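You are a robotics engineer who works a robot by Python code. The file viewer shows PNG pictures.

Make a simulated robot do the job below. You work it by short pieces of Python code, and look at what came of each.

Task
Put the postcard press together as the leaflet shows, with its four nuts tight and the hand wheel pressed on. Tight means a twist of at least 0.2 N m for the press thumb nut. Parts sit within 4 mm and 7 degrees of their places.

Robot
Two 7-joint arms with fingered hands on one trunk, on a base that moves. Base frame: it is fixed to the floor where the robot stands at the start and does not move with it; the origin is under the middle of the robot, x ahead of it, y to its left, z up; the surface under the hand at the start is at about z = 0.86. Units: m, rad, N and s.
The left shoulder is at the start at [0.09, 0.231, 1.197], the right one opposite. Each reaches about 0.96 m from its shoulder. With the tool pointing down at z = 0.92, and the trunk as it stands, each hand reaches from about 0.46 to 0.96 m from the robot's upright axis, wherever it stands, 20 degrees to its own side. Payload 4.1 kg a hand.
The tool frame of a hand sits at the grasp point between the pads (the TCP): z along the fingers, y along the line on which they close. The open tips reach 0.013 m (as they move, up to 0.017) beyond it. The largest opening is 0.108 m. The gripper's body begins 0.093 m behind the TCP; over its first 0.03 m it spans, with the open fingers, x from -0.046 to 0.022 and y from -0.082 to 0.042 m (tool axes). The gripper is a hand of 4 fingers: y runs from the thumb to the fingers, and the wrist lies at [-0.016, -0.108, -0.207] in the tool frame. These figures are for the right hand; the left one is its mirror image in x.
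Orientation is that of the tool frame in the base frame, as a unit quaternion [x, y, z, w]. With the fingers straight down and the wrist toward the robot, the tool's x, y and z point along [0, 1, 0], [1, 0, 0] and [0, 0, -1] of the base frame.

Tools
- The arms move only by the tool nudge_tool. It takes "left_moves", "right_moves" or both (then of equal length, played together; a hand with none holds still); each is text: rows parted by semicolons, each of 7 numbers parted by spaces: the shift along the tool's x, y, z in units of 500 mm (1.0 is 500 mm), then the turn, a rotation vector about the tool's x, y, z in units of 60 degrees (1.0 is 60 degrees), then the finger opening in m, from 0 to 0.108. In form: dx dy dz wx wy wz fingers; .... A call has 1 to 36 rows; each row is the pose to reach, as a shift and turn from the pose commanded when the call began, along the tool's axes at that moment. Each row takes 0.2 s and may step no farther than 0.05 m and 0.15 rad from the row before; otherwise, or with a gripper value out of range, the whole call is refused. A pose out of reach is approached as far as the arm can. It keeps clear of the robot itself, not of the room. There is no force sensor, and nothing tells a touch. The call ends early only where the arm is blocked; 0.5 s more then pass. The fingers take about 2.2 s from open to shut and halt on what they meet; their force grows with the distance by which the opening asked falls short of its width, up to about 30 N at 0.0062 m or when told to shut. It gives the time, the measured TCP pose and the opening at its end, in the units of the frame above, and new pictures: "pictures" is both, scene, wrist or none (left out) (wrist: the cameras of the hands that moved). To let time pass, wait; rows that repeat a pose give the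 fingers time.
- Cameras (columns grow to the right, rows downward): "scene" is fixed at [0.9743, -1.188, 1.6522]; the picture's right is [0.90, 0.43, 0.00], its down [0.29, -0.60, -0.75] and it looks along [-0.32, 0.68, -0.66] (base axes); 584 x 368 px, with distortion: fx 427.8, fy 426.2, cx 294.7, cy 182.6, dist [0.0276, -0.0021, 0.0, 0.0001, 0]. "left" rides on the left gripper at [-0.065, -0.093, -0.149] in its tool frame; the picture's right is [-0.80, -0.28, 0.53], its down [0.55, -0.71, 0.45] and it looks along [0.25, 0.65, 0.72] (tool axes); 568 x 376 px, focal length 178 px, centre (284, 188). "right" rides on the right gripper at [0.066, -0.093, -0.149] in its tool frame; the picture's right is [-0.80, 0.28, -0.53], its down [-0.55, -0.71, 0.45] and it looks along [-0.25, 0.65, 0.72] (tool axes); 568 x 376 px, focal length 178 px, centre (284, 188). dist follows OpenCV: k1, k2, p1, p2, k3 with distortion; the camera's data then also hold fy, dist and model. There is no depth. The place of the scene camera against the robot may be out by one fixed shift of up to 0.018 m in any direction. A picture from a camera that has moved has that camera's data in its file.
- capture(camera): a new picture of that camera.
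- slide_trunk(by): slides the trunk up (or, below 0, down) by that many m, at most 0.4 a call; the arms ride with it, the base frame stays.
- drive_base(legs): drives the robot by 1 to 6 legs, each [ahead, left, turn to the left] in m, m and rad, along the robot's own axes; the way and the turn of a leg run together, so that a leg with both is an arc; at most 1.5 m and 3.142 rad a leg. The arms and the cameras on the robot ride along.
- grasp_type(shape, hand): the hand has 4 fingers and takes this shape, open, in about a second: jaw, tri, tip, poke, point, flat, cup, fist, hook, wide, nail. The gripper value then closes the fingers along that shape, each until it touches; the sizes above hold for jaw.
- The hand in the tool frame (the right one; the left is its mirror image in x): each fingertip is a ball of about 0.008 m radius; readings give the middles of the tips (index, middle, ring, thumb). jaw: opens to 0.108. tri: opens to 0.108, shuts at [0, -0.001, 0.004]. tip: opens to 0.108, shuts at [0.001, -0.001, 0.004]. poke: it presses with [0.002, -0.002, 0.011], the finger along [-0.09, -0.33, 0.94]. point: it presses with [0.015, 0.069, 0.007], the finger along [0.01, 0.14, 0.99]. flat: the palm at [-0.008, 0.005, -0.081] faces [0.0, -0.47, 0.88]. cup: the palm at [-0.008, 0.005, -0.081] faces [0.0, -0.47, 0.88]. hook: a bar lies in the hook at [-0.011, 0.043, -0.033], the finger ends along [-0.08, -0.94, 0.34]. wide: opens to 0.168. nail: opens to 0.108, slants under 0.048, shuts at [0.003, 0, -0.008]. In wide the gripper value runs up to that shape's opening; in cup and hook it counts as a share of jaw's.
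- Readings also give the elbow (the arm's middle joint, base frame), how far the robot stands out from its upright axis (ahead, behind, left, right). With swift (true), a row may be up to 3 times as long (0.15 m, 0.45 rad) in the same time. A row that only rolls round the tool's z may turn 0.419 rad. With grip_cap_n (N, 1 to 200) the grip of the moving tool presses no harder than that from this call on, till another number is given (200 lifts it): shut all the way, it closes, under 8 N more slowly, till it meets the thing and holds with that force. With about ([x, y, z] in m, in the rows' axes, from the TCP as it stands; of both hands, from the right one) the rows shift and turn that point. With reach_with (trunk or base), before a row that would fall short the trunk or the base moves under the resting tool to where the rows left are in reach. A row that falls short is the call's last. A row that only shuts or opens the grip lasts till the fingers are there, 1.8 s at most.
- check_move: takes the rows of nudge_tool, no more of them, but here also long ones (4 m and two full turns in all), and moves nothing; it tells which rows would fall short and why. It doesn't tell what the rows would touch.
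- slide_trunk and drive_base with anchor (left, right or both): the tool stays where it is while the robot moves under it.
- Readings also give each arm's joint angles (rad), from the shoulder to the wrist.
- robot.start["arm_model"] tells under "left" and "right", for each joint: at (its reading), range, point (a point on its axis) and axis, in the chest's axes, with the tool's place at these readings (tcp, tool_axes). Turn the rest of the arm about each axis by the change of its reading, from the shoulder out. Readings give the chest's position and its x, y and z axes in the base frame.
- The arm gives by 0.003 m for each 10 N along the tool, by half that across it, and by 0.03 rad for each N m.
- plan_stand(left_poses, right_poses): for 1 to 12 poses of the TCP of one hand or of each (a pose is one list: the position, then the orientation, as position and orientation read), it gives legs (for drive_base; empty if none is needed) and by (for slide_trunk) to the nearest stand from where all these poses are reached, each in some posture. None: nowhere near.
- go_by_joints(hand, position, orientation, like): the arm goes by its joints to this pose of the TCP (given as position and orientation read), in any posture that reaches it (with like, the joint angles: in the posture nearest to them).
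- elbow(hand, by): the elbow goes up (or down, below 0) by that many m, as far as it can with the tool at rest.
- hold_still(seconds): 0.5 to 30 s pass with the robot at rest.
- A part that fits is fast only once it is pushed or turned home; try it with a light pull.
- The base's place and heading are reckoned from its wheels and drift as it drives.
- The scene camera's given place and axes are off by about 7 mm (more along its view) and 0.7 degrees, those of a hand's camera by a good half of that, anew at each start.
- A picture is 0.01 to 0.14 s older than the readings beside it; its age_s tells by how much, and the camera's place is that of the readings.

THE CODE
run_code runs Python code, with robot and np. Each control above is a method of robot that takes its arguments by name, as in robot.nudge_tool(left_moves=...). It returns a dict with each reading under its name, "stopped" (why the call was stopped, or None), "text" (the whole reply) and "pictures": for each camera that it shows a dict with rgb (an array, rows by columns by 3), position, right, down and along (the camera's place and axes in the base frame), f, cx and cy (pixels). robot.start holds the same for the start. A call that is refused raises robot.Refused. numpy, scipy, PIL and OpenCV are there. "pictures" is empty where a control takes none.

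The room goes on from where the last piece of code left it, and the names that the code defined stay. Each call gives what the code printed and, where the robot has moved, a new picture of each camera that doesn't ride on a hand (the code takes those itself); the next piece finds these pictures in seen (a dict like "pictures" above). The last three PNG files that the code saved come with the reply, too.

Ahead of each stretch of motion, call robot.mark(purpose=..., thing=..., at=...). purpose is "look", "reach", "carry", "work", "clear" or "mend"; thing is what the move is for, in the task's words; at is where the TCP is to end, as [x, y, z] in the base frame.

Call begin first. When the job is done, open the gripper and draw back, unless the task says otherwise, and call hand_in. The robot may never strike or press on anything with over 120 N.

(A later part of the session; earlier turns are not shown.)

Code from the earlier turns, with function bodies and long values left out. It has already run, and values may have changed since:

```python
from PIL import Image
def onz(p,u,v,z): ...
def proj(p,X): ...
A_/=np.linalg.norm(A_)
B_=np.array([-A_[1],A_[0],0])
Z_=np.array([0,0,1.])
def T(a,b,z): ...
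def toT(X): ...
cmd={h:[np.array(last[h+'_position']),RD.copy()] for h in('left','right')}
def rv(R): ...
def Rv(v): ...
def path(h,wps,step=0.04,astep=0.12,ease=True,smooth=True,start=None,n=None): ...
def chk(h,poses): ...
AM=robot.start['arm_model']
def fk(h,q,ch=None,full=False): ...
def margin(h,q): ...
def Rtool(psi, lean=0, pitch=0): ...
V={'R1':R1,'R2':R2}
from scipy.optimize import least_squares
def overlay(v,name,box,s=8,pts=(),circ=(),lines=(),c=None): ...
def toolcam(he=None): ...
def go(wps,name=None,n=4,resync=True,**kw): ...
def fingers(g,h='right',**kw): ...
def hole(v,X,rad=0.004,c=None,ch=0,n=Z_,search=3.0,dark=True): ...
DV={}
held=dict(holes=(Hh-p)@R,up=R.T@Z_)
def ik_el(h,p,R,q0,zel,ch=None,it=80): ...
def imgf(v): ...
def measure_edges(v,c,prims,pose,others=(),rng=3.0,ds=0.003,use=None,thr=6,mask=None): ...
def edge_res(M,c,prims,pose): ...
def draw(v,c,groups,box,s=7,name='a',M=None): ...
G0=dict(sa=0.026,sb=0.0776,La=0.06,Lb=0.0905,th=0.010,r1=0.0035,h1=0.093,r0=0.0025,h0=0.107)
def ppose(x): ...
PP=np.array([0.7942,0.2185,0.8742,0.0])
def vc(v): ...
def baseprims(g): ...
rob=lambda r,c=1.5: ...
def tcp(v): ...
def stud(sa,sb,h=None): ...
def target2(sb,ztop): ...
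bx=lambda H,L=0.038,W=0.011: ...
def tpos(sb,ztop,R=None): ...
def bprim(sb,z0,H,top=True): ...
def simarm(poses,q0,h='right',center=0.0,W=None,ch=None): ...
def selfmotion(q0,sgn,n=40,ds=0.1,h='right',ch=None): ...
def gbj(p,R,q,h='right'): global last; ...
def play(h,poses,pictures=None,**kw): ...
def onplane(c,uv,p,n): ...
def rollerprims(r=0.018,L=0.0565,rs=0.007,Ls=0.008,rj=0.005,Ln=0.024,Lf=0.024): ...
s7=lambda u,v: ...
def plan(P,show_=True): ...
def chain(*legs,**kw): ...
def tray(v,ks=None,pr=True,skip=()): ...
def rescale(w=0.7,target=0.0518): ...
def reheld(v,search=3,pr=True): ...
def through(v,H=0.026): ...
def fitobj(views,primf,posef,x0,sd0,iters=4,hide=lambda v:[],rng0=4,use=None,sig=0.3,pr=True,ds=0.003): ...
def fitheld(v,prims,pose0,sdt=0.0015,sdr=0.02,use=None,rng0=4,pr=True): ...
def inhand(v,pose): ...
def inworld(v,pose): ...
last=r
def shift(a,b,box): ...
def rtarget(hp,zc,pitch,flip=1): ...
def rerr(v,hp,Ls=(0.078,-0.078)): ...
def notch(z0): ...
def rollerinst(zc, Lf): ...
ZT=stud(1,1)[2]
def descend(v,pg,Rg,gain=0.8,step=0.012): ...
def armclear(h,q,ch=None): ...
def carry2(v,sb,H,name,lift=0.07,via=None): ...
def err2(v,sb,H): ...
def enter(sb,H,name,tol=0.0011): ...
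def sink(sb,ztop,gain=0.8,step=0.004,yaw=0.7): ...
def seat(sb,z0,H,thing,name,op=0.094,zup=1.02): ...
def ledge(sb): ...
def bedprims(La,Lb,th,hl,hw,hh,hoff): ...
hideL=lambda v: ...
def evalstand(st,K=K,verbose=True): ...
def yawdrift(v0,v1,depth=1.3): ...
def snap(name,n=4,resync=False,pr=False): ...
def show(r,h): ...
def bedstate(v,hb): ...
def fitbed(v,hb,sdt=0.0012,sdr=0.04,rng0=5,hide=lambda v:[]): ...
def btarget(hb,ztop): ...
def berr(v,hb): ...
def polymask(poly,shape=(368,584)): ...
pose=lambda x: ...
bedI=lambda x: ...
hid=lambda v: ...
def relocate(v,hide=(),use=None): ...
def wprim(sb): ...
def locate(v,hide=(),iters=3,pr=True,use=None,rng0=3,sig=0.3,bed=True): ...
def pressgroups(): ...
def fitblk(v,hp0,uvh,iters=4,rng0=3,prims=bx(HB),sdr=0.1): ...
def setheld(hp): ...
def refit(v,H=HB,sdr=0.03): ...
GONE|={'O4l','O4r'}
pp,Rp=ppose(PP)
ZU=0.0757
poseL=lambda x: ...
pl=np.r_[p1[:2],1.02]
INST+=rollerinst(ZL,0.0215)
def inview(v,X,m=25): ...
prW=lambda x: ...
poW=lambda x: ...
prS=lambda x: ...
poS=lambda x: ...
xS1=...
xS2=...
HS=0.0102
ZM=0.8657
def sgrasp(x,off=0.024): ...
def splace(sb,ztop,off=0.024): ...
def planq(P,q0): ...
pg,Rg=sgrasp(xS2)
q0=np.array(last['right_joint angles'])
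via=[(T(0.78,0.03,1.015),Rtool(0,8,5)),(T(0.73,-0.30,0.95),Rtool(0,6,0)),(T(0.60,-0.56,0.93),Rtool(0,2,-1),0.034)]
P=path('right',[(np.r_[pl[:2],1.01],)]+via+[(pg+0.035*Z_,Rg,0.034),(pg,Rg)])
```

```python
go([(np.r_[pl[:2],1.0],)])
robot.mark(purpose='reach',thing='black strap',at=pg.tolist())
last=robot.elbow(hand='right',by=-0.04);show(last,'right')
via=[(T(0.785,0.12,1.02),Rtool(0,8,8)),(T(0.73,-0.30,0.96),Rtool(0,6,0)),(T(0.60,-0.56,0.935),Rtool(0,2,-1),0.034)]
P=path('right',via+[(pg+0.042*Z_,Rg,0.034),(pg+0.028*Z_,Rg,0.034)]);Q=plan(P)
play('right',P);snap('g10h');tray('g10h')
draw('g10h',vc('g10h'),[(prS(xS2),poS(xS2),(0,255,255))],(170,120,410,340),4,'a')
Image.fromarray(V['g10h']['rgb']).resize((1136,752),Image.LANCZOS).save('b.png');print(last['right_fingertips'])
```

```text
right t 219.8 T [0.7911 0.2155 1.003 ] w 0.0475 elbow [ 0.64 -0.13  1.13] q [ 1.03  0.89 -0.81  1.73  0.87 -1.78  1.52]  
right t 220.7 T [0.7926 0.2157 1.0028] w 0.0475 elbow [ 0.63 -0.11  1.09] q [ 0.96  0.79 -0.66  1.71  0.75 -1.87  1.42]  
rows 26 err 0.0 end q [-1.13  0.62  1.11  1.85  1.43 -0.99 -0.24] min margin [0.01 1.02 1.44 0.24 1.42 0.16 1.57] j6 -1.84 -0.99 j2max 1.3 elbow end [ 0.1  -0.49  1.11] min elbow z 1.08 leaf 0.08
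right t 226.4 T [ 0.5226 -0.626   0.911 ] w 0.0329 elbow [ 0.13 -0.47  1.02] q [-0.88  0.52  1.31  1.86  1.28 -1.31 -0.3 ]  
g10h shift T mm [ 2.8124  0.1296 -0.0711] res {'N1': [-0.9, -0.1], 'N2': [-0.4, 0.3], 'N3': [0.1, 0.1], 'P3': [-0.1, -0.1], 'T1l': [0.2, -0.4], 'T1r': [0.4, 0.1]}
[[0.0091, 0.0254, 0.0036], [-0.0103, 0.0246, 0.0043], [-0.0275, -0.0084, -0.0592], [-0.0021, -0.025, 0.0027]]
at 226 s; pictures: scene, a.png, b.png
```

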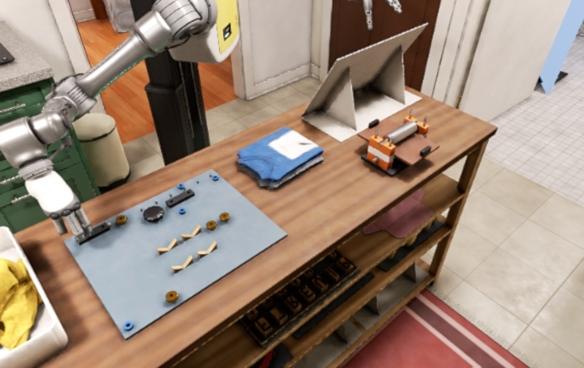

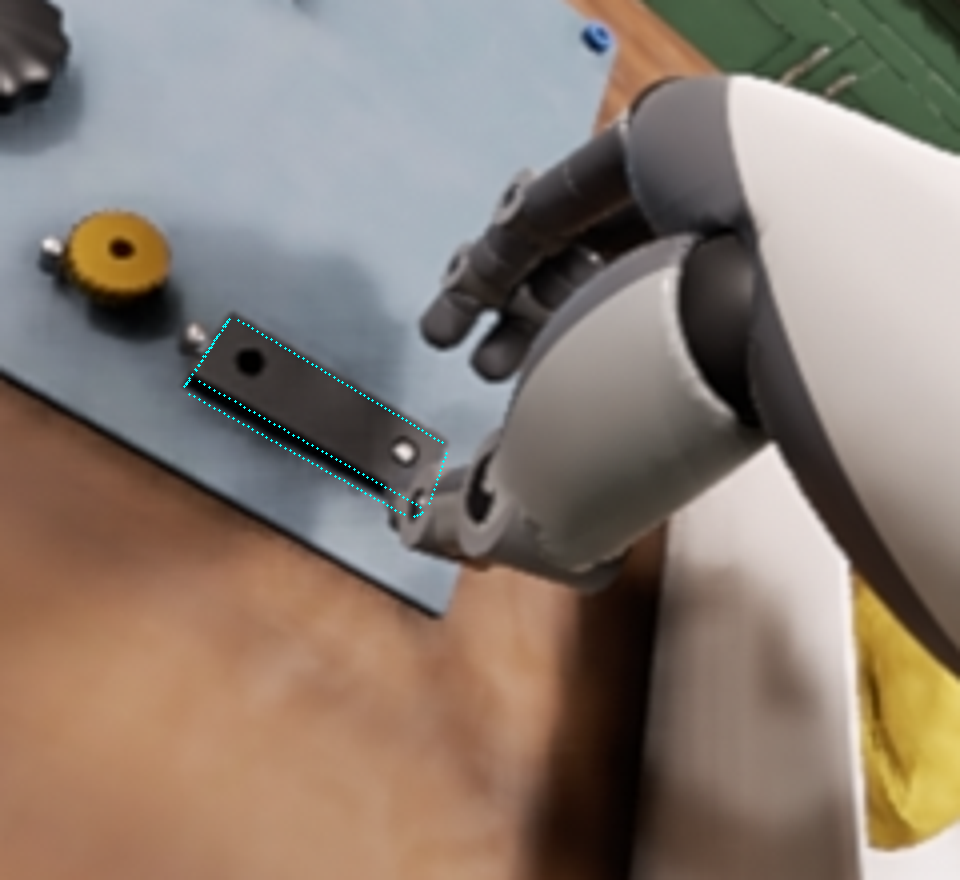

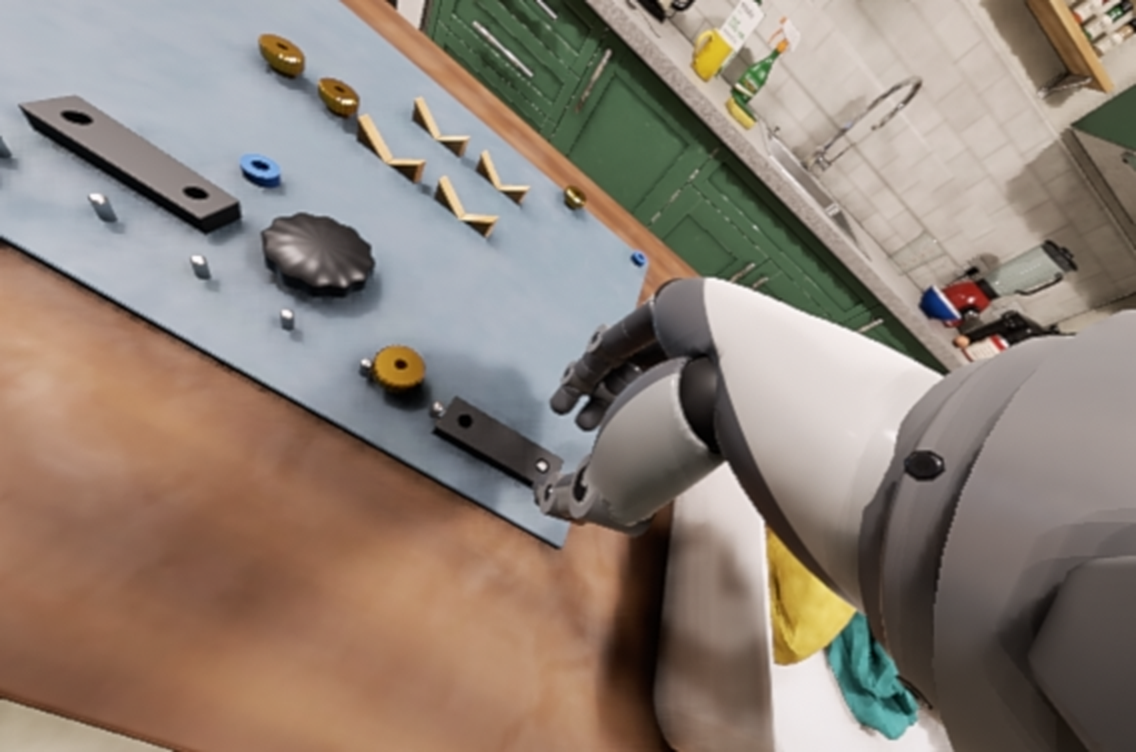

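```python
v='g10h'
xS2=fitobj([v],prS,poS,np.r_[xS2[:2],0.876,xS2[3],0.038,0.011,0.0102],np.array([0.002,0.002,0.0004,0.03,0.0002,0.0002,0.0005]));print(xS2)
c,Rs=poS(xS2)
Image.fromarray(overlay(v,None,(205,185,295,260),11,c=vc(v),circ=[(c+s*0.026*Rs[:,0],0.004,Z_) for s in (1,-1)])).save('a.png')
ims=[]
for w_ in ['g8h','R1','S9']:
    cc=vc(w_);u=proj(cc,c-0.026*Rs[:,0]);x,y=int(np.clip(u[0]-25,0,518)),int(np.clip(u[1]-25,0,318));ims.append(overlay(w_,None,(x,y,x+50,y+50),8,c=cc))
Image.fromarray(np.hstack(ims)).save('b.png')
p,R=tcp(v);print(toT(p),toT(cmd['right'][0]),rv(R.T@cmd['right'][1]))
```

```text
sd [0.25 0.39 0.4  7.04 0.2  0.12 0.4 ] {'g10h': (70, 0.08)}
[ 0.525  -0.6004  0.876   1.6053  0.038   0.0109  0.0101]
[ 0.5272 -0.6228  0.9075] [ 0.5246 -0.6246  0.9055] [ 0.0011 -0.0049 -0.0031]
at 226 s; pictures: a.png, b.png
```

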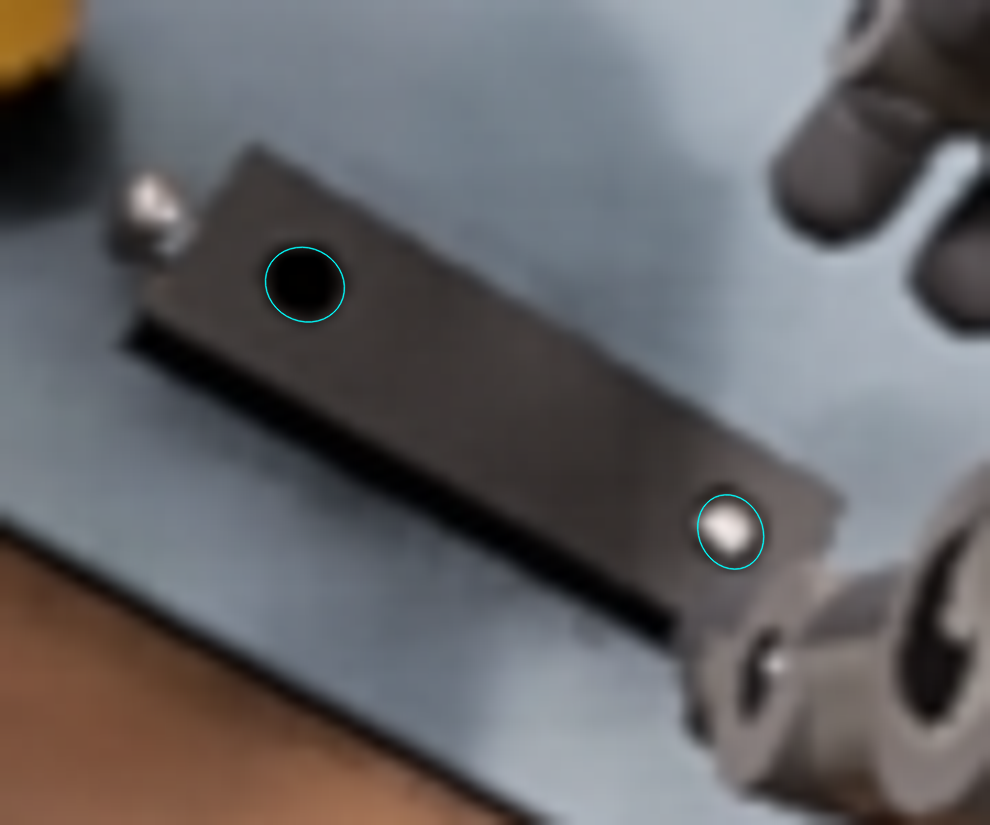

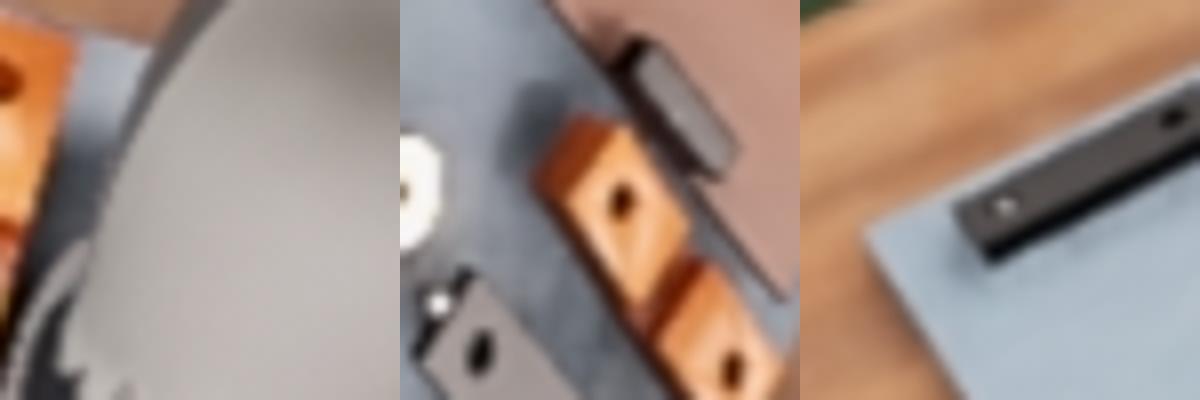

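```python
pg,Rg=sgrasp(xS2)
descend('g10h',pg,Rg,gain=0.9,step=0.011);snap('g10a');tray('g10a',skip=('T2l',))
p,R=tcp('g10a');ft=np.array(last['right_fingertips']);print('tips z over mat',((p+ft@R.T)[:,2]-ZM).round(4),'TCP',toT(p),toT(pg))
hpS=fitheld('g10a',prS(xS2),inhand('g10a',poS(xS2)),sdt=0.001);print(hpS[0]*1000,rv(hpS[1]@np.diag([1,-1,-1])))
draw('g10a',vc('g10a'),[(prS(xS2),inworld('g10a',hpS),(0,255,255))],(190,160,330,280),7,'a')
```

```text
right t 227.7 T [ 0.5203 -0.6281  0.8809] w 0.0334 elbow [ 0.13 -0.46  1.01] q [-0.86  0.5   1.27  1.83  1.26 -1.27 -0.36]  
g10a shift T mm [ 2.2445 -0.2445 -1.1904] res {'N2': [-0.6, 0.2], 'N3': [0.1, -0.1], 'P3': [-0.2, -0.0], 'T1r': [0.4, -0.0]}
tips z over mat [0.0099 0.0092 0.0721 0.0099] TCP [ 0.5245 -0.6251  0.8788] [ 0.5258 -0.6239  0.8779]
sd [ 0.24  0.44  0.77 13.32 16.1   9.82] {'g10a': (101, 0.06)}
 in-hand change mm [-0.12 -0.28 -0.13] rad [ 0.001  0.    -0.002]
[24.5172  1.0266  2.6651] [ 0.0201  0.0001 -0.0032]
at 228 s; pictures: scene, a.png
```

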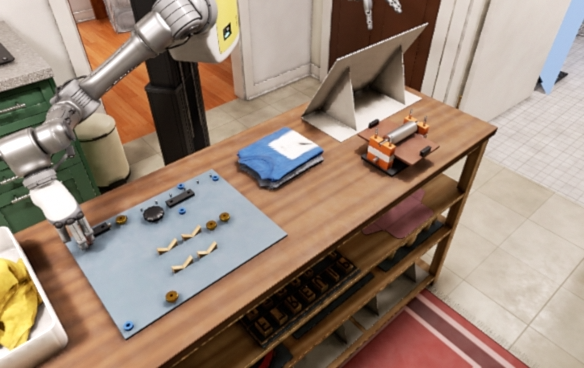

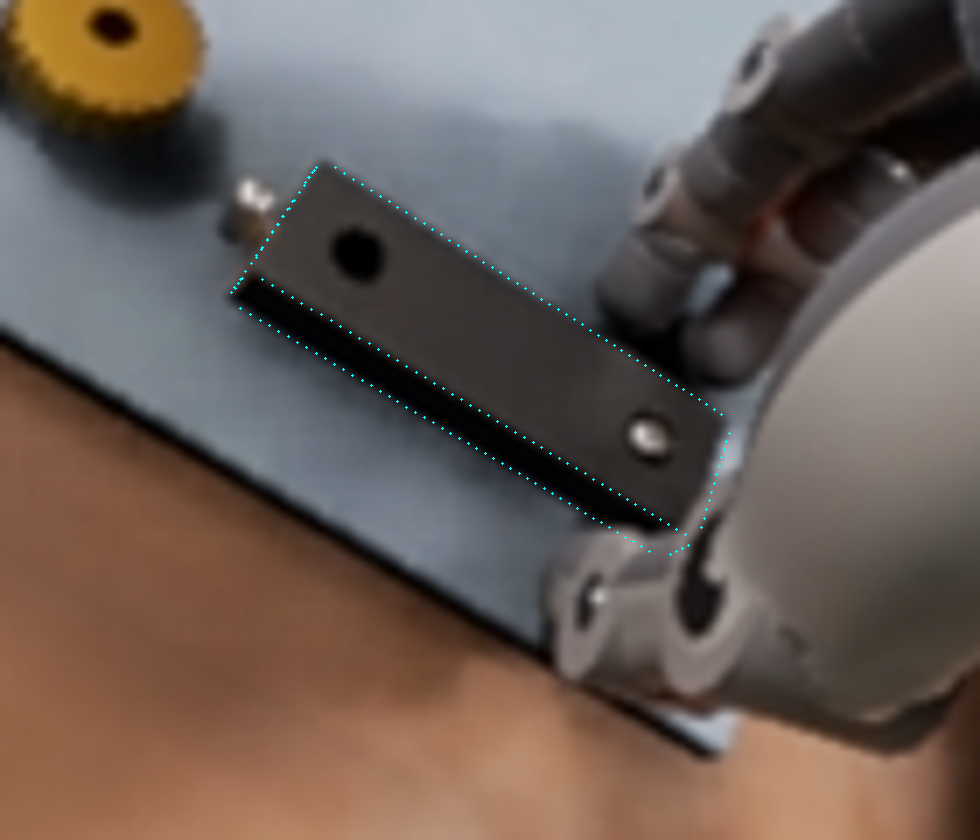

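```python
p1=cmd['right'][0]-0.0022*Z_+0.0007*A_
play('right',[(p1,Rg,0.034),(p1,Rg,0.0)],grip_cap_n=15);print(last['right_fingertips'])
snap('g10b');tray('g10b',skip=('T2l',))
p,R=tcp('g10b');ft=np.array(last['right_fingertips']);print('tips z over mat',((p+ft@R.T)[:,2]-ZM).round(4),'TCP',toT(p))
hpS=fitheld('g10b',prS(xS2),inhand('g10b',poS(xS2)),sdt=0.001);print(hpS[0]*1000,rv(hpS[1]@np.diag([1,-1,-1])))
draw('g10b',vc('g10b'),[(prS(xS2),inworld('g10b',hpS),(0,255,255))],(190,160,330,280),7,'a')
```

```text
right t 229.2 T [ 0.52   -0.628   0.8813] w 0.0179 elbow [ 0.13 -0.46  1.01] q [-0.86  0.5   1.27  1.83  1.25 -1.27 -0.35]  
[[0.0103, 0.0176, 0.0039], [-0.0091, 0.0169, 0.0049], [-0.0275, -0.0084, -0.0592], [-0.0006, -0.0204, 0.0042]]
g10b shift T mm [ 0.9615  0.8797 -0.3603] res {'N2': [-0.7, 0.1], 'N3': [-0.1, 0.1], 'P3': [-0.2, -0.0], 'T1l': [0.2, -0.4], 'T1r': [0.4, 0.1]}
tips z over mat [0.0106 0.0096 0.0735 0.0098] TCP [ 0.5241 -0.6252  0.88  ]
sd [ 0.24  0.44  0.78 13.85 16.29 10.21] {'g10b': (90, 0.08)}
 in-hand change mm [-0.17 -0.88  0.21] rad [0.002 0.008 0.005]
[24.5664  0.8261  4.1319] [0.0143 0.0113 0.0037]
at 229 s; pictures: scene, a.png
```

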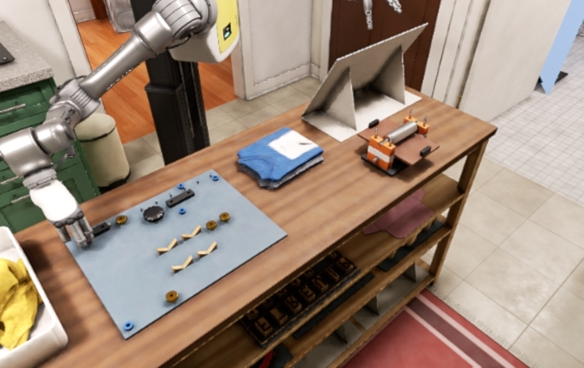

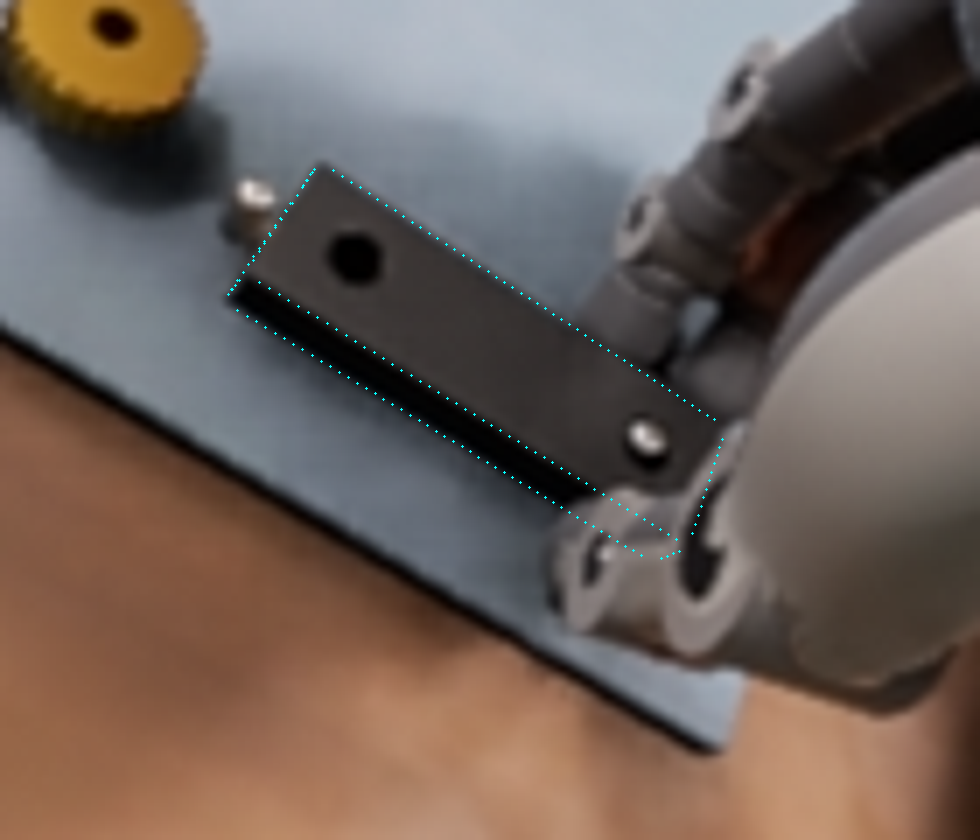

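```python
pt,Rt=splace(1,PP[2]+ZU+HS)
robot.mark(purpose='carry',thing='black strap',at=pt.tolist())
p0=cmd['right'][0]
play('right',[(p0+z*Z_,Rg,0.0) for z in (0.004,0.008,0.012)]);print(last['right_fingertips'])
snap('g10c');tray('g10c',skip=('T2l',))
hpS=fitheld('g10c',prS(xS2),hpS,sdt=0.002,sdr=0.05);print(hpS[0]*1000,rv(hpS[1]@np.diag([1,-1,-1])));print(toT(inworld('g10c',hpS)[0]))
draw('g10c',vc('g10c'),[(prS(xS2),inworld('g10c',hpS),(0,255,255))],(190,160,330,280),7,'a')
```

```text
right t 231.0 T [ 0.5214 -0.6275  0.889 ] w 0.0153 elbow [ 0.13 -0.46  1.01] q [-0.87  0.5   1.28  1.84  1.26 -1.28 -0.34]  
[[0.0087, 0.0162, 0.0045], [-0.0089, 0.0159, 0.0041], [-0.0266, -0.0044, -0.071], [0.0005, -0.0165, 0.0031]]
g10c shift T mm [ 1.513  -0.6192 -0.9314] res {'N2': [-0.4, 0.2], 'N3': [0.0, -0.0], 'P3': [-0.1, -0.1], 'T1r': [0.4, -0.0]}
sd [ 0.23  0.92  1.53 22.69 27.16 16.01] {'g10c': (67, 0.05)}
 in-hand change mm [0.27 0.41 0.29] rad [ 0.014 -0.014 -0.016]
[24.835   1.2358  4.4172] [ 0.0289 -0.0028 -0.0119]
[ 0.5261 -0.5999  0.8819]
at 231 s; pictures: scene, a.png
```

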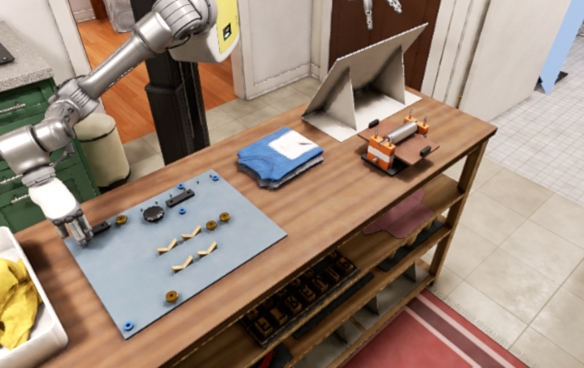

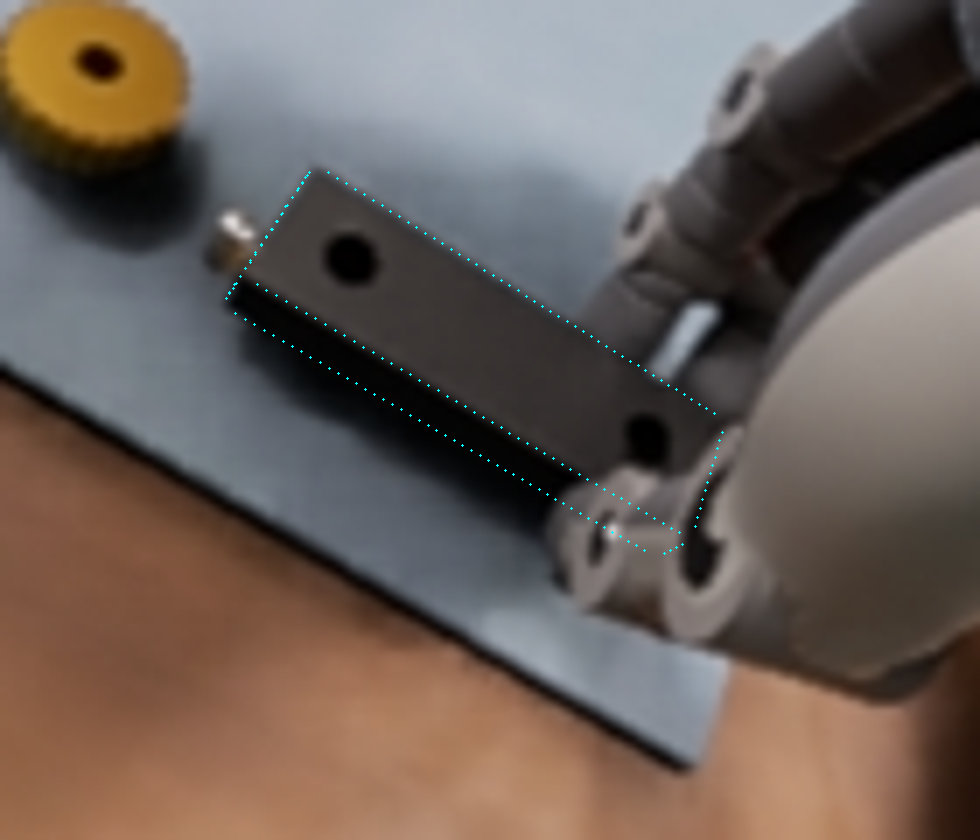

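```python
import time
time.sleep(1.0);snap('g10d')
def holesuv(v,hp,search=3):
    c,Rs=inworld(v,hp);return np.array([hole(v,c+s*0.026*Rs[:,0],0.004,c=vc(v),ch=1,n=Rs[:,2],search=search)[0] for s in (1,-1)])
print(holesuv('g10c',hpS),holesuv('g10d',hpS))
# in-hand pose from the picture with the strap still on the mat
v='g10b';c,Rs=poS(xS2);u0=hole(v,c+0.026*Rs[:,0],0.004,c=vc(v),ch=1)[0];print(u0,toT(onz(vc(v),*u0,0.876)),toT(c+0.026*Rs[:,0]))
cam_t=toolcam()['position'];print(cam_t)
ft=np.array(last['right_fingertips'])
pt,Rt=splace(1,ZT+HS+0.012)
w=[(cmd['right'][0]+0.012*Z_,),(cmd['right'][0]+0.05*Z_+0.01*A_,),(T(0.72,-0.33,0.98),Rtool(20,0,-1)),(T(0.79,0.02,1.025),Rtool(65,0,-1)),(np.r_[pt[:2],1.025]-0.03*B_,Rt),(pt+0.008*Z_,Rt),(pt,Rt)]
P=path('right',w);Q=plan(P+path('right',[(pt-0.046*Z_,Rt)],start=(pt,Rt)))
```

```text
[[239.6768 196.6362]
 [284.9172 192.1264]] [[239.6762 196.6283]
 [284.5654 186.7345]]
[240.2679 196.5287] [ 0.5235 -0.5742  0.876 ] [ 0.5241 -0.5744  0.876 ]
[ 0.0642 -0.0937 -0.1527]
rows 30 err 0.0 end q [ 0.98  0.69 -0.51  1.27  1.28 -1.29 -0.42] min margin [0.26 0.94 1.25 0.32 1.52 0.6  2.59] j6 -1.41 -1.29 j2max 1.21 elbow end [ 0.62 -0.07  1.09] min elbow z 1.023 leaf 0.103
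at 231 s; pictures: none, as the robot has not moved
```

```python
def fitS(v,hp0,sdt=0.0008,sdr=0.02,pr=True):
    """strap pose in the hand from its edges and the holes that show"""
    p,R=tcp(v);c=vc(v);x=np.zeros(6);prims=bx(HS)
    hpf=lambda x:(hp0[0]+x[:3],hp0[1]@Rv(x[3:]));pf=lambda x:(p+R@hpf(x)[0],R@hpf(x)[1])
    Hs=lambda x:pf(x)[0]+np.array([[0.026,0,0],[-0.026,0,0]])@pf(x)[1].T
    uv=np.array([hole2(v,X,0.004,c,pf(x)[1][:,2]) for X in Hs(x)]);ok=np.linalg.norm(uv-proj(c,Hs(x)),axis=1)<4
    for it in range(3):
        M=measure_edges(v,c,prims,pf(x),rng=3 if it<1 else 1.6,ds=0.002)
        s=least_squares(lambda x:np.r_[rob(edge_res(M,c,prims,pf(x))/0.3)*0.4,(proj(c,Hs(x))-uv)[ok].ravel()/0.2,x[:3]/sdt,x[3:]/sdr],x,x_scale=1e-3);x=s.x
    if pr: print(' strap change mm',(x[:3]*1000).round(2),'rad',x[3:].round(3),'holes',ok,(proj(c,Hs(x))-uv).round(2).ravel())
    return hpf(x)
def hole2(v,X,rad,c,n=Z_,ch=1,search=3):
    """centroid of the dark hole near the projection of X"""
    img=V[v]['rgb'][...,ch].astype(float);u=proj(c,X)
    e1=np.cross(n,[.3,.5,.81]);e1/=np.linalg.norm(e1);e2=np.cross(n,e1)
    J=np.array([proj(c,X+1e-4*e1)-u,proj(c,X+1e-4*e2)-u]).T*1e4*rad;Ji=np.linalg.inv(J);R_=int(np.linalg.norm(J,2)*1.6+search+2)
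    xs,ys=[g.ravel() for g in np.meshgrid(np.arange(int(u[0])-R_,int(u[0])+R_+1),np.arange(int(u[1])-R_,int(u[1])+R_+1))];I=img[ys,xs]
    for it in range(8):
        r=np.linalg.norm(np.c_[xs-u[0],ys-u[1]]@Ji.T,axis=1);bg=np.percentile(I[(r>1.3)&(r<1.7)],35);lo=np.percentile(I[r<1.0],15)
        w=np.clip((bg-I)/(bg-lo+1e-6),0,1)*(r<1.35);w[w<0.15]=0
        if w.sum()<1: break
        u=np.array([(w*xs).sum(),(w*ys).sum()])/w.sum()
    return u
def setS(hp,order=1):
    global held
    held=dict(holes=hp[0]+order*np.array([[0.026,0,0],[-0.026,0,0]])@hp[1].T,up=hp[1][:,2].copy(),ch=1,rad=0.004)
hpS=fitS('g10d',inhand('g10b',poS(xS2)));print(hpS[0]*1000);setS(hpS,-1)
pt,Rt=target2(1,ZT+HS+0.011);print(toT(pt),rv(Rt.T@splace(1,1)[1]))
w=[(cmd['right'][0]+0.012*Z_,),(cmd['right'][0]+0.05*Z_+0.01*A_,),(T(0.72,-0.33,0.98),Rtool(20,0,-1)),(T(0.79,0.02,1.025),Rtool(65,0,-1)),(np.r_[pt[:2],1.025]-0.03*B_,Rt),(pt+0.008*Z_,Rt),(pt,Rt)]
GONE|={'T2l'}
play('right',path('right',w));snap('h10a');print(last['right_fingertips'])
def alignS(v,sb,order):
    global hpS
    hpS=fitS(v,hpS);setS(hpS,order);locate(v,hide=[(bx(HS),inworld(v,hpS))]);cmd['right']=list(tcp(v))
    print(' bottom-stud mm',(err2(v,sb,HS)*1000).round(2).tolist(),'tilt',(ppose(PP)[1].T@tcp(v)[1]@held['up']).round(3))
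    draw(v,vc(v),[(baseprims(G0)+INST,ppose(PP),(0,255,0)),(bx(HS),inworld(v,hpS),(0,255,255))],(170,140,350,300),6,'a')
alignS('h10a',1,-1)
```

```text
strap change mm [ 0.34 -0.54  0.26] rad [0.011 0.02  0.002] holes [ True  True] [ 0.15  0.17 -0.06 -0.03]
[25.0791  1.1695  4.1856]
[0.8164 0.2964 1.0058] [ 0.0061 -0.0173 -0.0036]
right t 237.9 T [0.8161 0.2917 1.0071] w 0.0151 elbow [ 0.63 -0.08  1.11] q [ 1.01  0.73 -0.47  1.34  1.31 -1.37 -0.34]  
[[0.0087, 0.0162, 0.0045], [-0.0089, 0.0159, 0.0041], [-0.0266, -0.0044, -0.071], [0.0005, -0.0165, 0.0031]]
 strap change mm [-0.13 -0.8  -1.66] rad [-0.008  0.033  0.004] holes [ True  True] [ 0.09  0.35 -0.43  0.04]
h10a shift [ 1.03 -2.39  0.93] sd [0.27 0.25 0.42] n 47 133 med 0.44 0.36
 bottom-stud mm [[-0.23, -2.21, 14.19], [-0.14, -2.2, 12.32]] tilt [-0.036 -0.007  0.999]
at 238 s; pictures: scene, a.png
```

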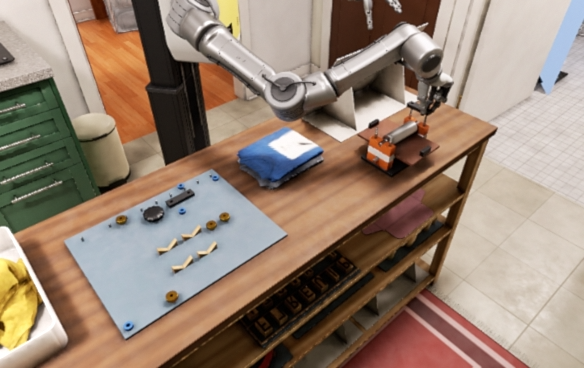

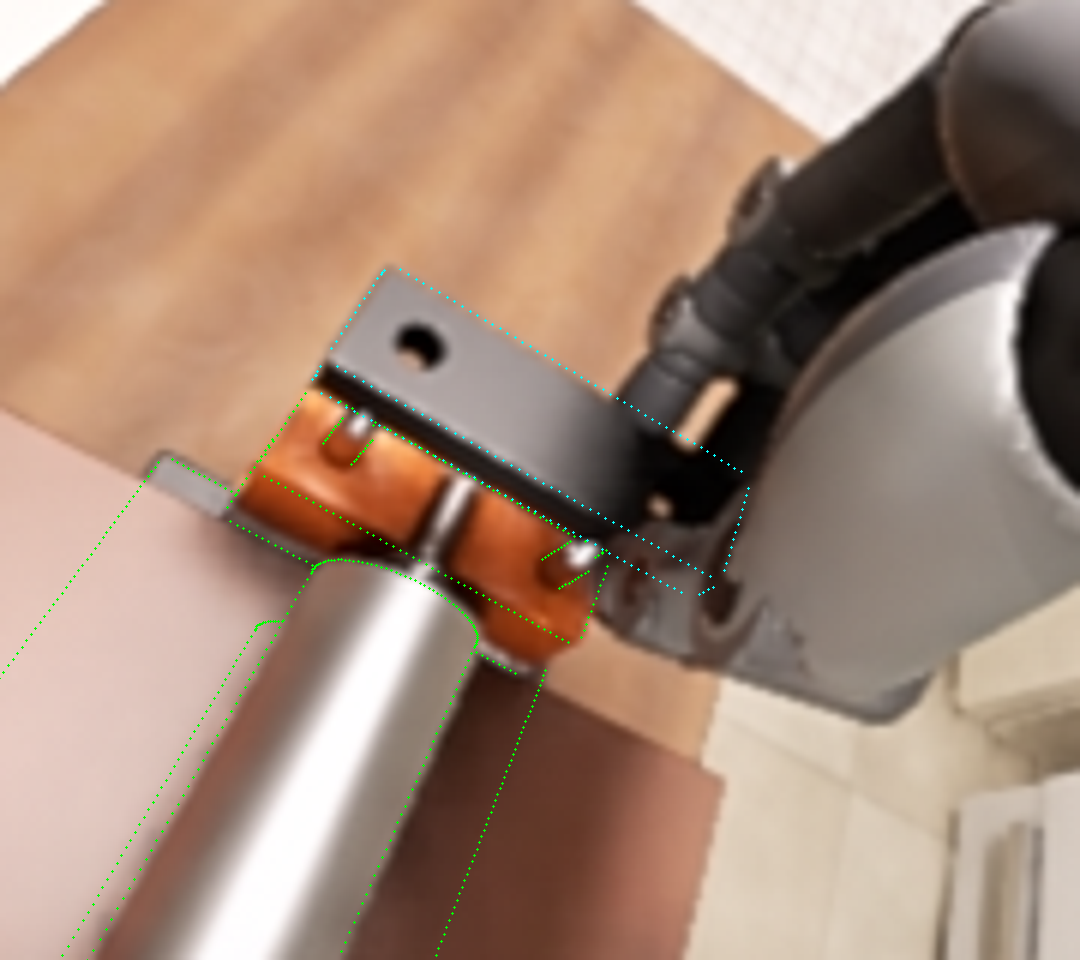

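```python
hpS=fitS('g10d',inhand('g10b',poS(xS2)),sdr=0.01);hpS=(hpS[0]+[0.00015,-0.0003,-0.0005],hpS[1]);setS(hpS,-1)
def useidx():
    prims=baseprims(G0)+INST
    return [i for i,q in enumerate(prims) if i<9 or (q[0]=='box' and (q[2][2]>0.013 or q[2][2]<0.007)) or (q[0]=='cyl' and q[3]>0.017 and q[1][2]>0.05)]
def checkS(v,sb,box=(170,140,350,300)):
    locate(v,hide=[(bx(HS),inworld(v,hpS))],use=useidx());cmd['right']=list(tcp(v))
    print(' bottom-stud mm',(err2(v,sb,HS)*1000).round(2).tolist(),'tilt',(ppose(PP)[1].T@tcp(v)[1]@held['up']).round(3))
    draw(v,vc(v),[(baseprims(G0)+INST,ppose(PP),(0,255,0)),(bx(HS),inworld(v,hpS),(0,255,255))],box,6,'a')
checkS('h10a',1)
sink(1,ZT+HS+0.002,step=0.004);snap('h10b');checkS('h10b',1)
```

```text
strap change mm [ 0.31 -0.58  0.22] rad [0.005 0.011 0.006] holes [ True  True] [ 0.21  0.17 -0.12 -0.01]
h10a shift [ 0.54 -2.68 -0.14] sd [0.21 0.22 0.33] n 148 130 med 0.15 0.7
 bottom-stud mm [[-1.41, -2.0, 10.89], [-1.34, -2.03, 11.26]] tilt [ 0.007 -0.006  1.   ]
right t 239.0 T [0.816  0.2938 0.9965] w 0.0151 elbow [ 0.63 -0.08  1.1 ] q [ 1.    0.72 -0.48  1.34  1.3  -1.36 -0.35]  
h10b shift [ 0.89 -1.77 -1.16] sd [0.22 0.23 0.41] n 129 118 med 0.12 0.54
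 bottom-stud mm [[-0.7, -0.58, 0.03], [-0.63, -0.65, 0.41]] tilt [ 0.007 -0.006  1.   ]
at 239 s; pictures: scene, a.png
```

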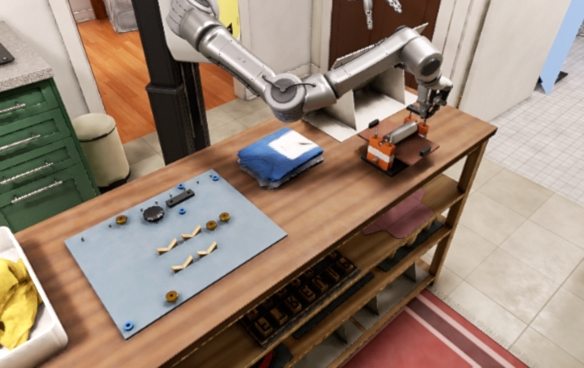

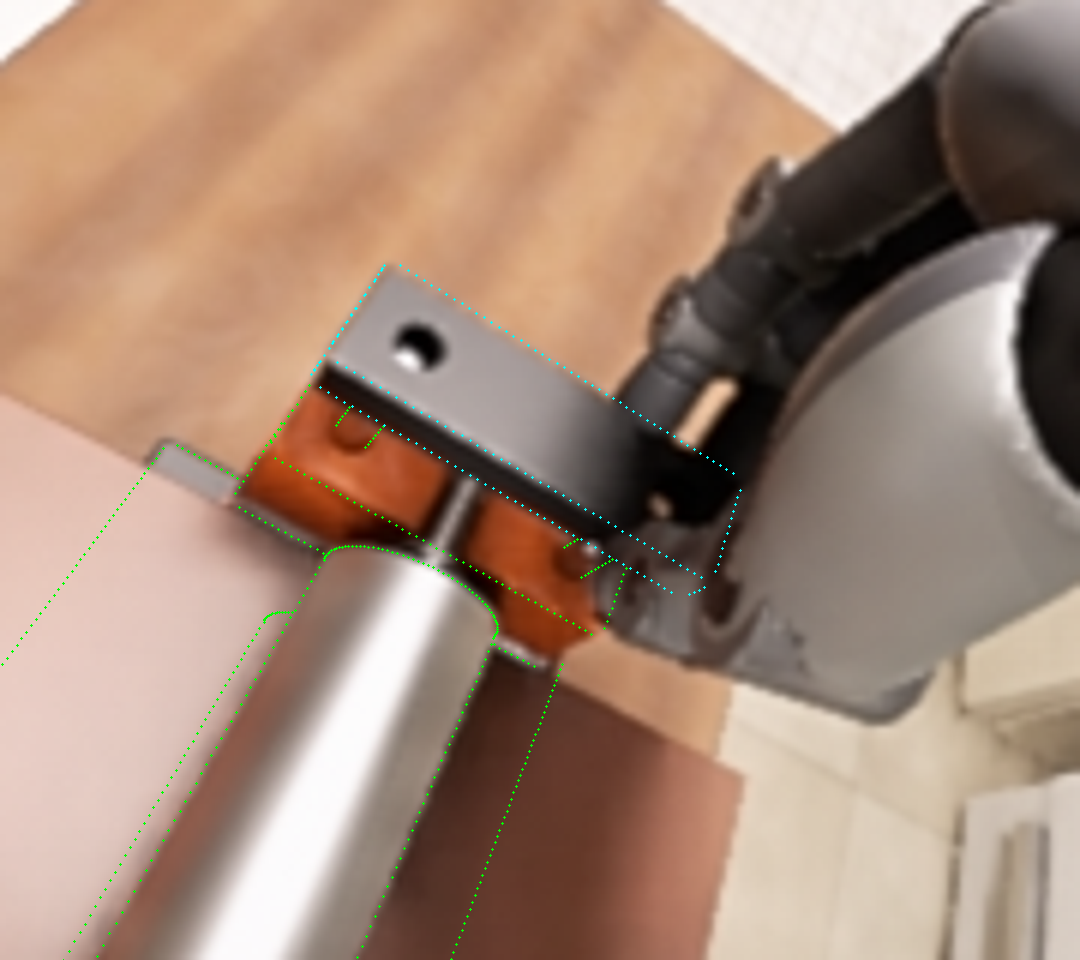

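```python
sink(1,ZT-0.004,gain=0.8,step=0.005);snap('h10c');checkS('h10c',1);print(last['right_fingertips'])
```

```text
right t 240.1 T [0.8168 0.2933 0.9829] w 0.0151 elbow [ 0.63 -0.08  1.09] q [ 0.99  0.71 -0.48  1.33  1.29 -1.34 -0.36]  
h10c shift [ 2.26 -2.18 -0.96] sd [0.21 0.21 0.37] n 129 104 med 0.09 0.53
 bottom-stud mm [[-0.77, -0.25, -13.83], [-0.7, -0.35, -13.39]] tilt [ 0.009 -0.006  1.   ]
[[0.0087, 0.0162, 0.0045], [-0.0089, 0.0159, 0.0041], [-0.0266, -0.0044, -0.071], [0.0005, -0.0165, 0.0031]]
at 240 s; pictures: scene, a.png
```

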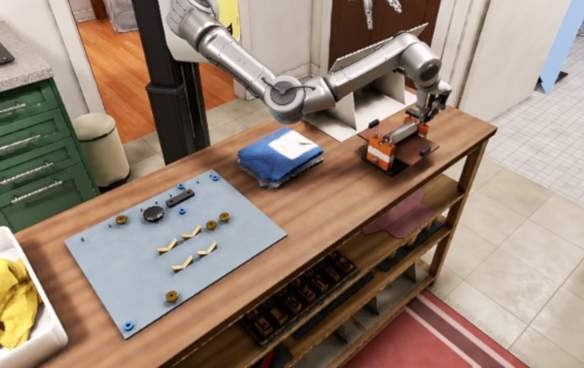

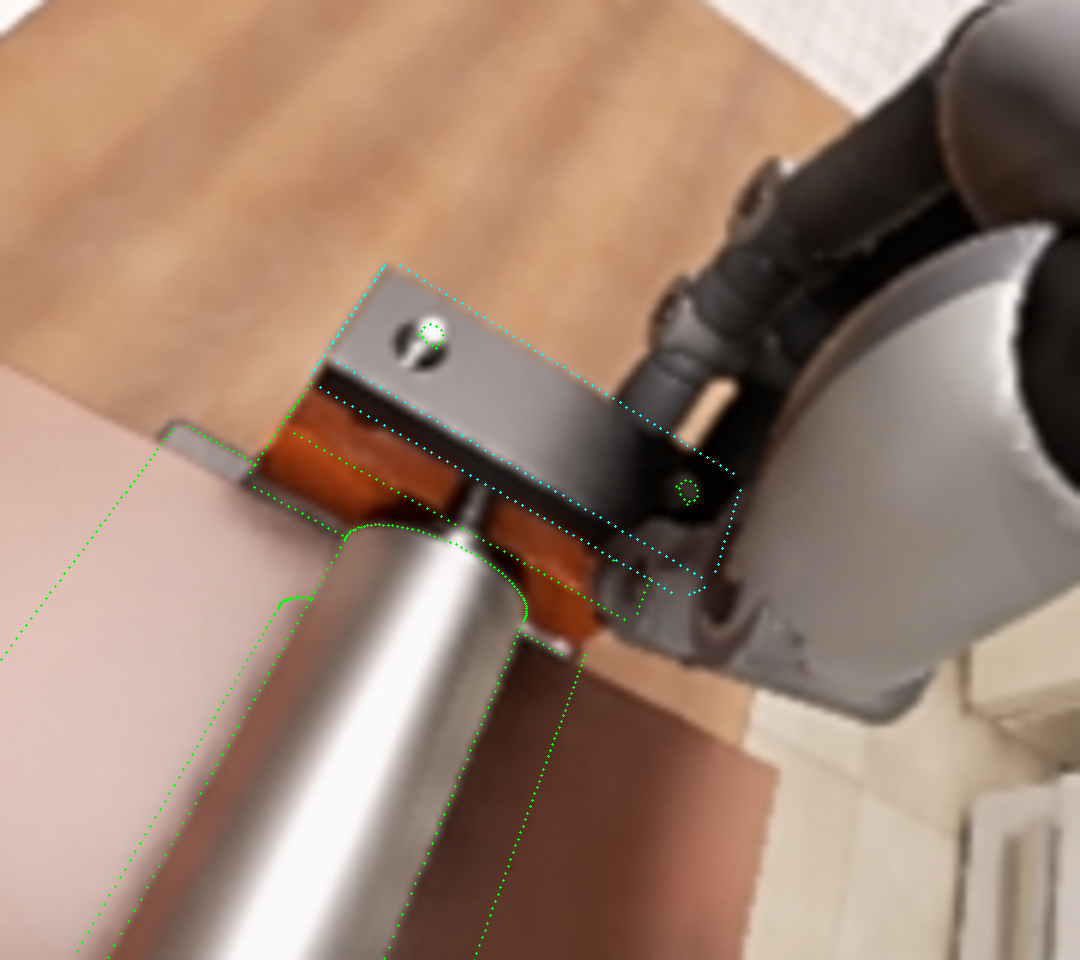

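```python
sink(1,PP[2]+ZU+HS+0.0005,gain=0.9,step=0.005);snap('h10d');checkS('h10d',1);print(last['right_fingertips'])
print('top over plate',(inworld('h10d',hpS)[0][2]-PP[2])*1000)
```

```text
right t 241.4 T [0.817 0.294 0.965] w 0.0154 elbow [ 0.62 -0.08  1.08] q [ 0.96  0.7  -0.49  1.32  1.28 -1.32 -0.38]  
h10d shift [ 0.56 -0.01 -0.31] sd [0.22 0.3  0.34] n 80 72 med 0.15 0.7
 bottom-stud mm [[-0.68, 2.93, -31.61], [-0.62, 2.82, -31.21]] tilt [ 0.008 -0.006  1.   ]
[[0.0087, 0.0162, 0.0045], [-0.0089, 0.0159, 0.0041], [-0.0266, -0.0044, -0.071], [0.0005, -0.0165, 0.0031]]
top over plate 88.00138806310464
at 241 s; pictures: scene, a.png
```

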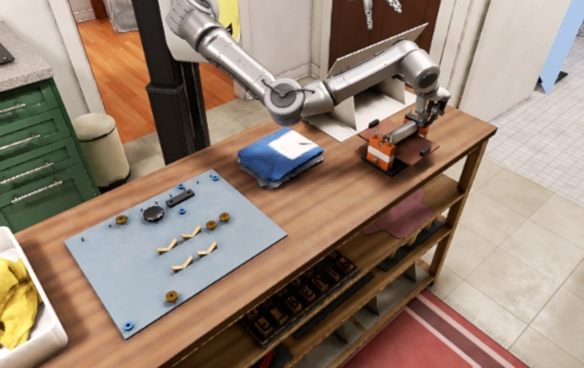

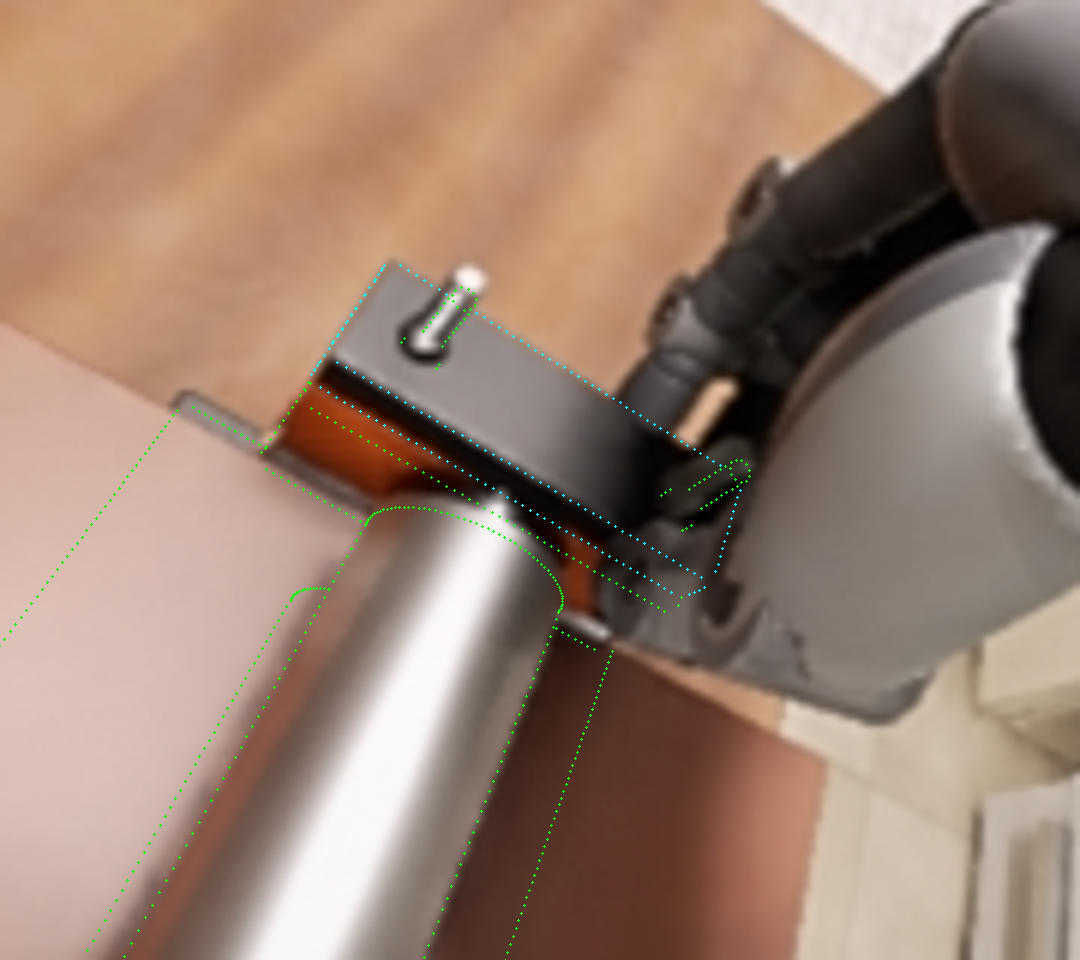

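```python
DV['h10d']=DV['h10c'].copy();checkS('h10d',1);ztop=inworld('h10d',hpS)[0][2]-PP[2];print(ztop)
dz=np.clip(ztop-(ZU+HS),0,0.002)
p1=cmd['right'][0]-dz*Z_;R1=cmd['right'][1]
if dz>0.0008: play('right',[(p1,R1,0.0)])
pl=np.r_[p1[:2],1.01];robot.mark(purpose='clear',thing='black strap',at=pl.tolist())
fingers(0.032);snap('h10e');DV['h10e']=DV['h10d'].copy()
INST.append(('box',[0,G0['sb'],ZU+HS/2],np.array([0.038,0.011,HS/2])))
locate('h10e',use=useidx()[:-1])
pf=lambda x:(pp+Rp@(np.array([0,0.078,ZU+HS])+x[:3]),Rp@Rv(x[3:]))
x=fitobj(['h10e'],lambda x:bx(HS),pf,np.zeros(6),np.r_[0.0005,0.0005,0.002,np.ones(3)*0.02],rng0=3,ds=0.002);print((x[:3]*1000).round(2),x[3:].round(3))
draw('h10e',vc('h10e'),[(baseprims(G0)+INST,ppose(PP),(0,255,0))],(170,140,350,300),6,'a')
```

```text
h10d shift [ 1.01 -1.91 -1.93] sd [0.19 0.2  0.29] n 88 82 med 0.1 0.28
 bottom-stud mm [[-0.24, 1.02, -33.23], [-0.18, 0.9, -32.83]] tilt [ 0.008 -0.006  1.   ]
0.08637734560627763
right t 243.0 T [0.8166 0.2927 0.964 ] w 0.03 elbow [ 0.62 -0.08  1.08] q [ 0.96  0.7  -0.49  1.32  1.28 -1.31 -0.38]  
[[0.0104, 0.0244, 0.005], [-0.0087, 0.0239, 0.0043], [-0.0269, -0.0071, -0.06], [-0.002, -0.0246, 0.0032]]
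h10e shift [ 1.67 -1.22 -2.07] sd [0.19 0.22 0.3 ] n 113 84 med 0.13 0.4
sd [ 0.21  0.44  0.79 15.29 15.86 10.53] {'h10e': (93, 0.09)}
[-0.    0.36  2.19] [ 0.01   0.005 -0.006]
at 243 s; pictures: scene, a.png
```

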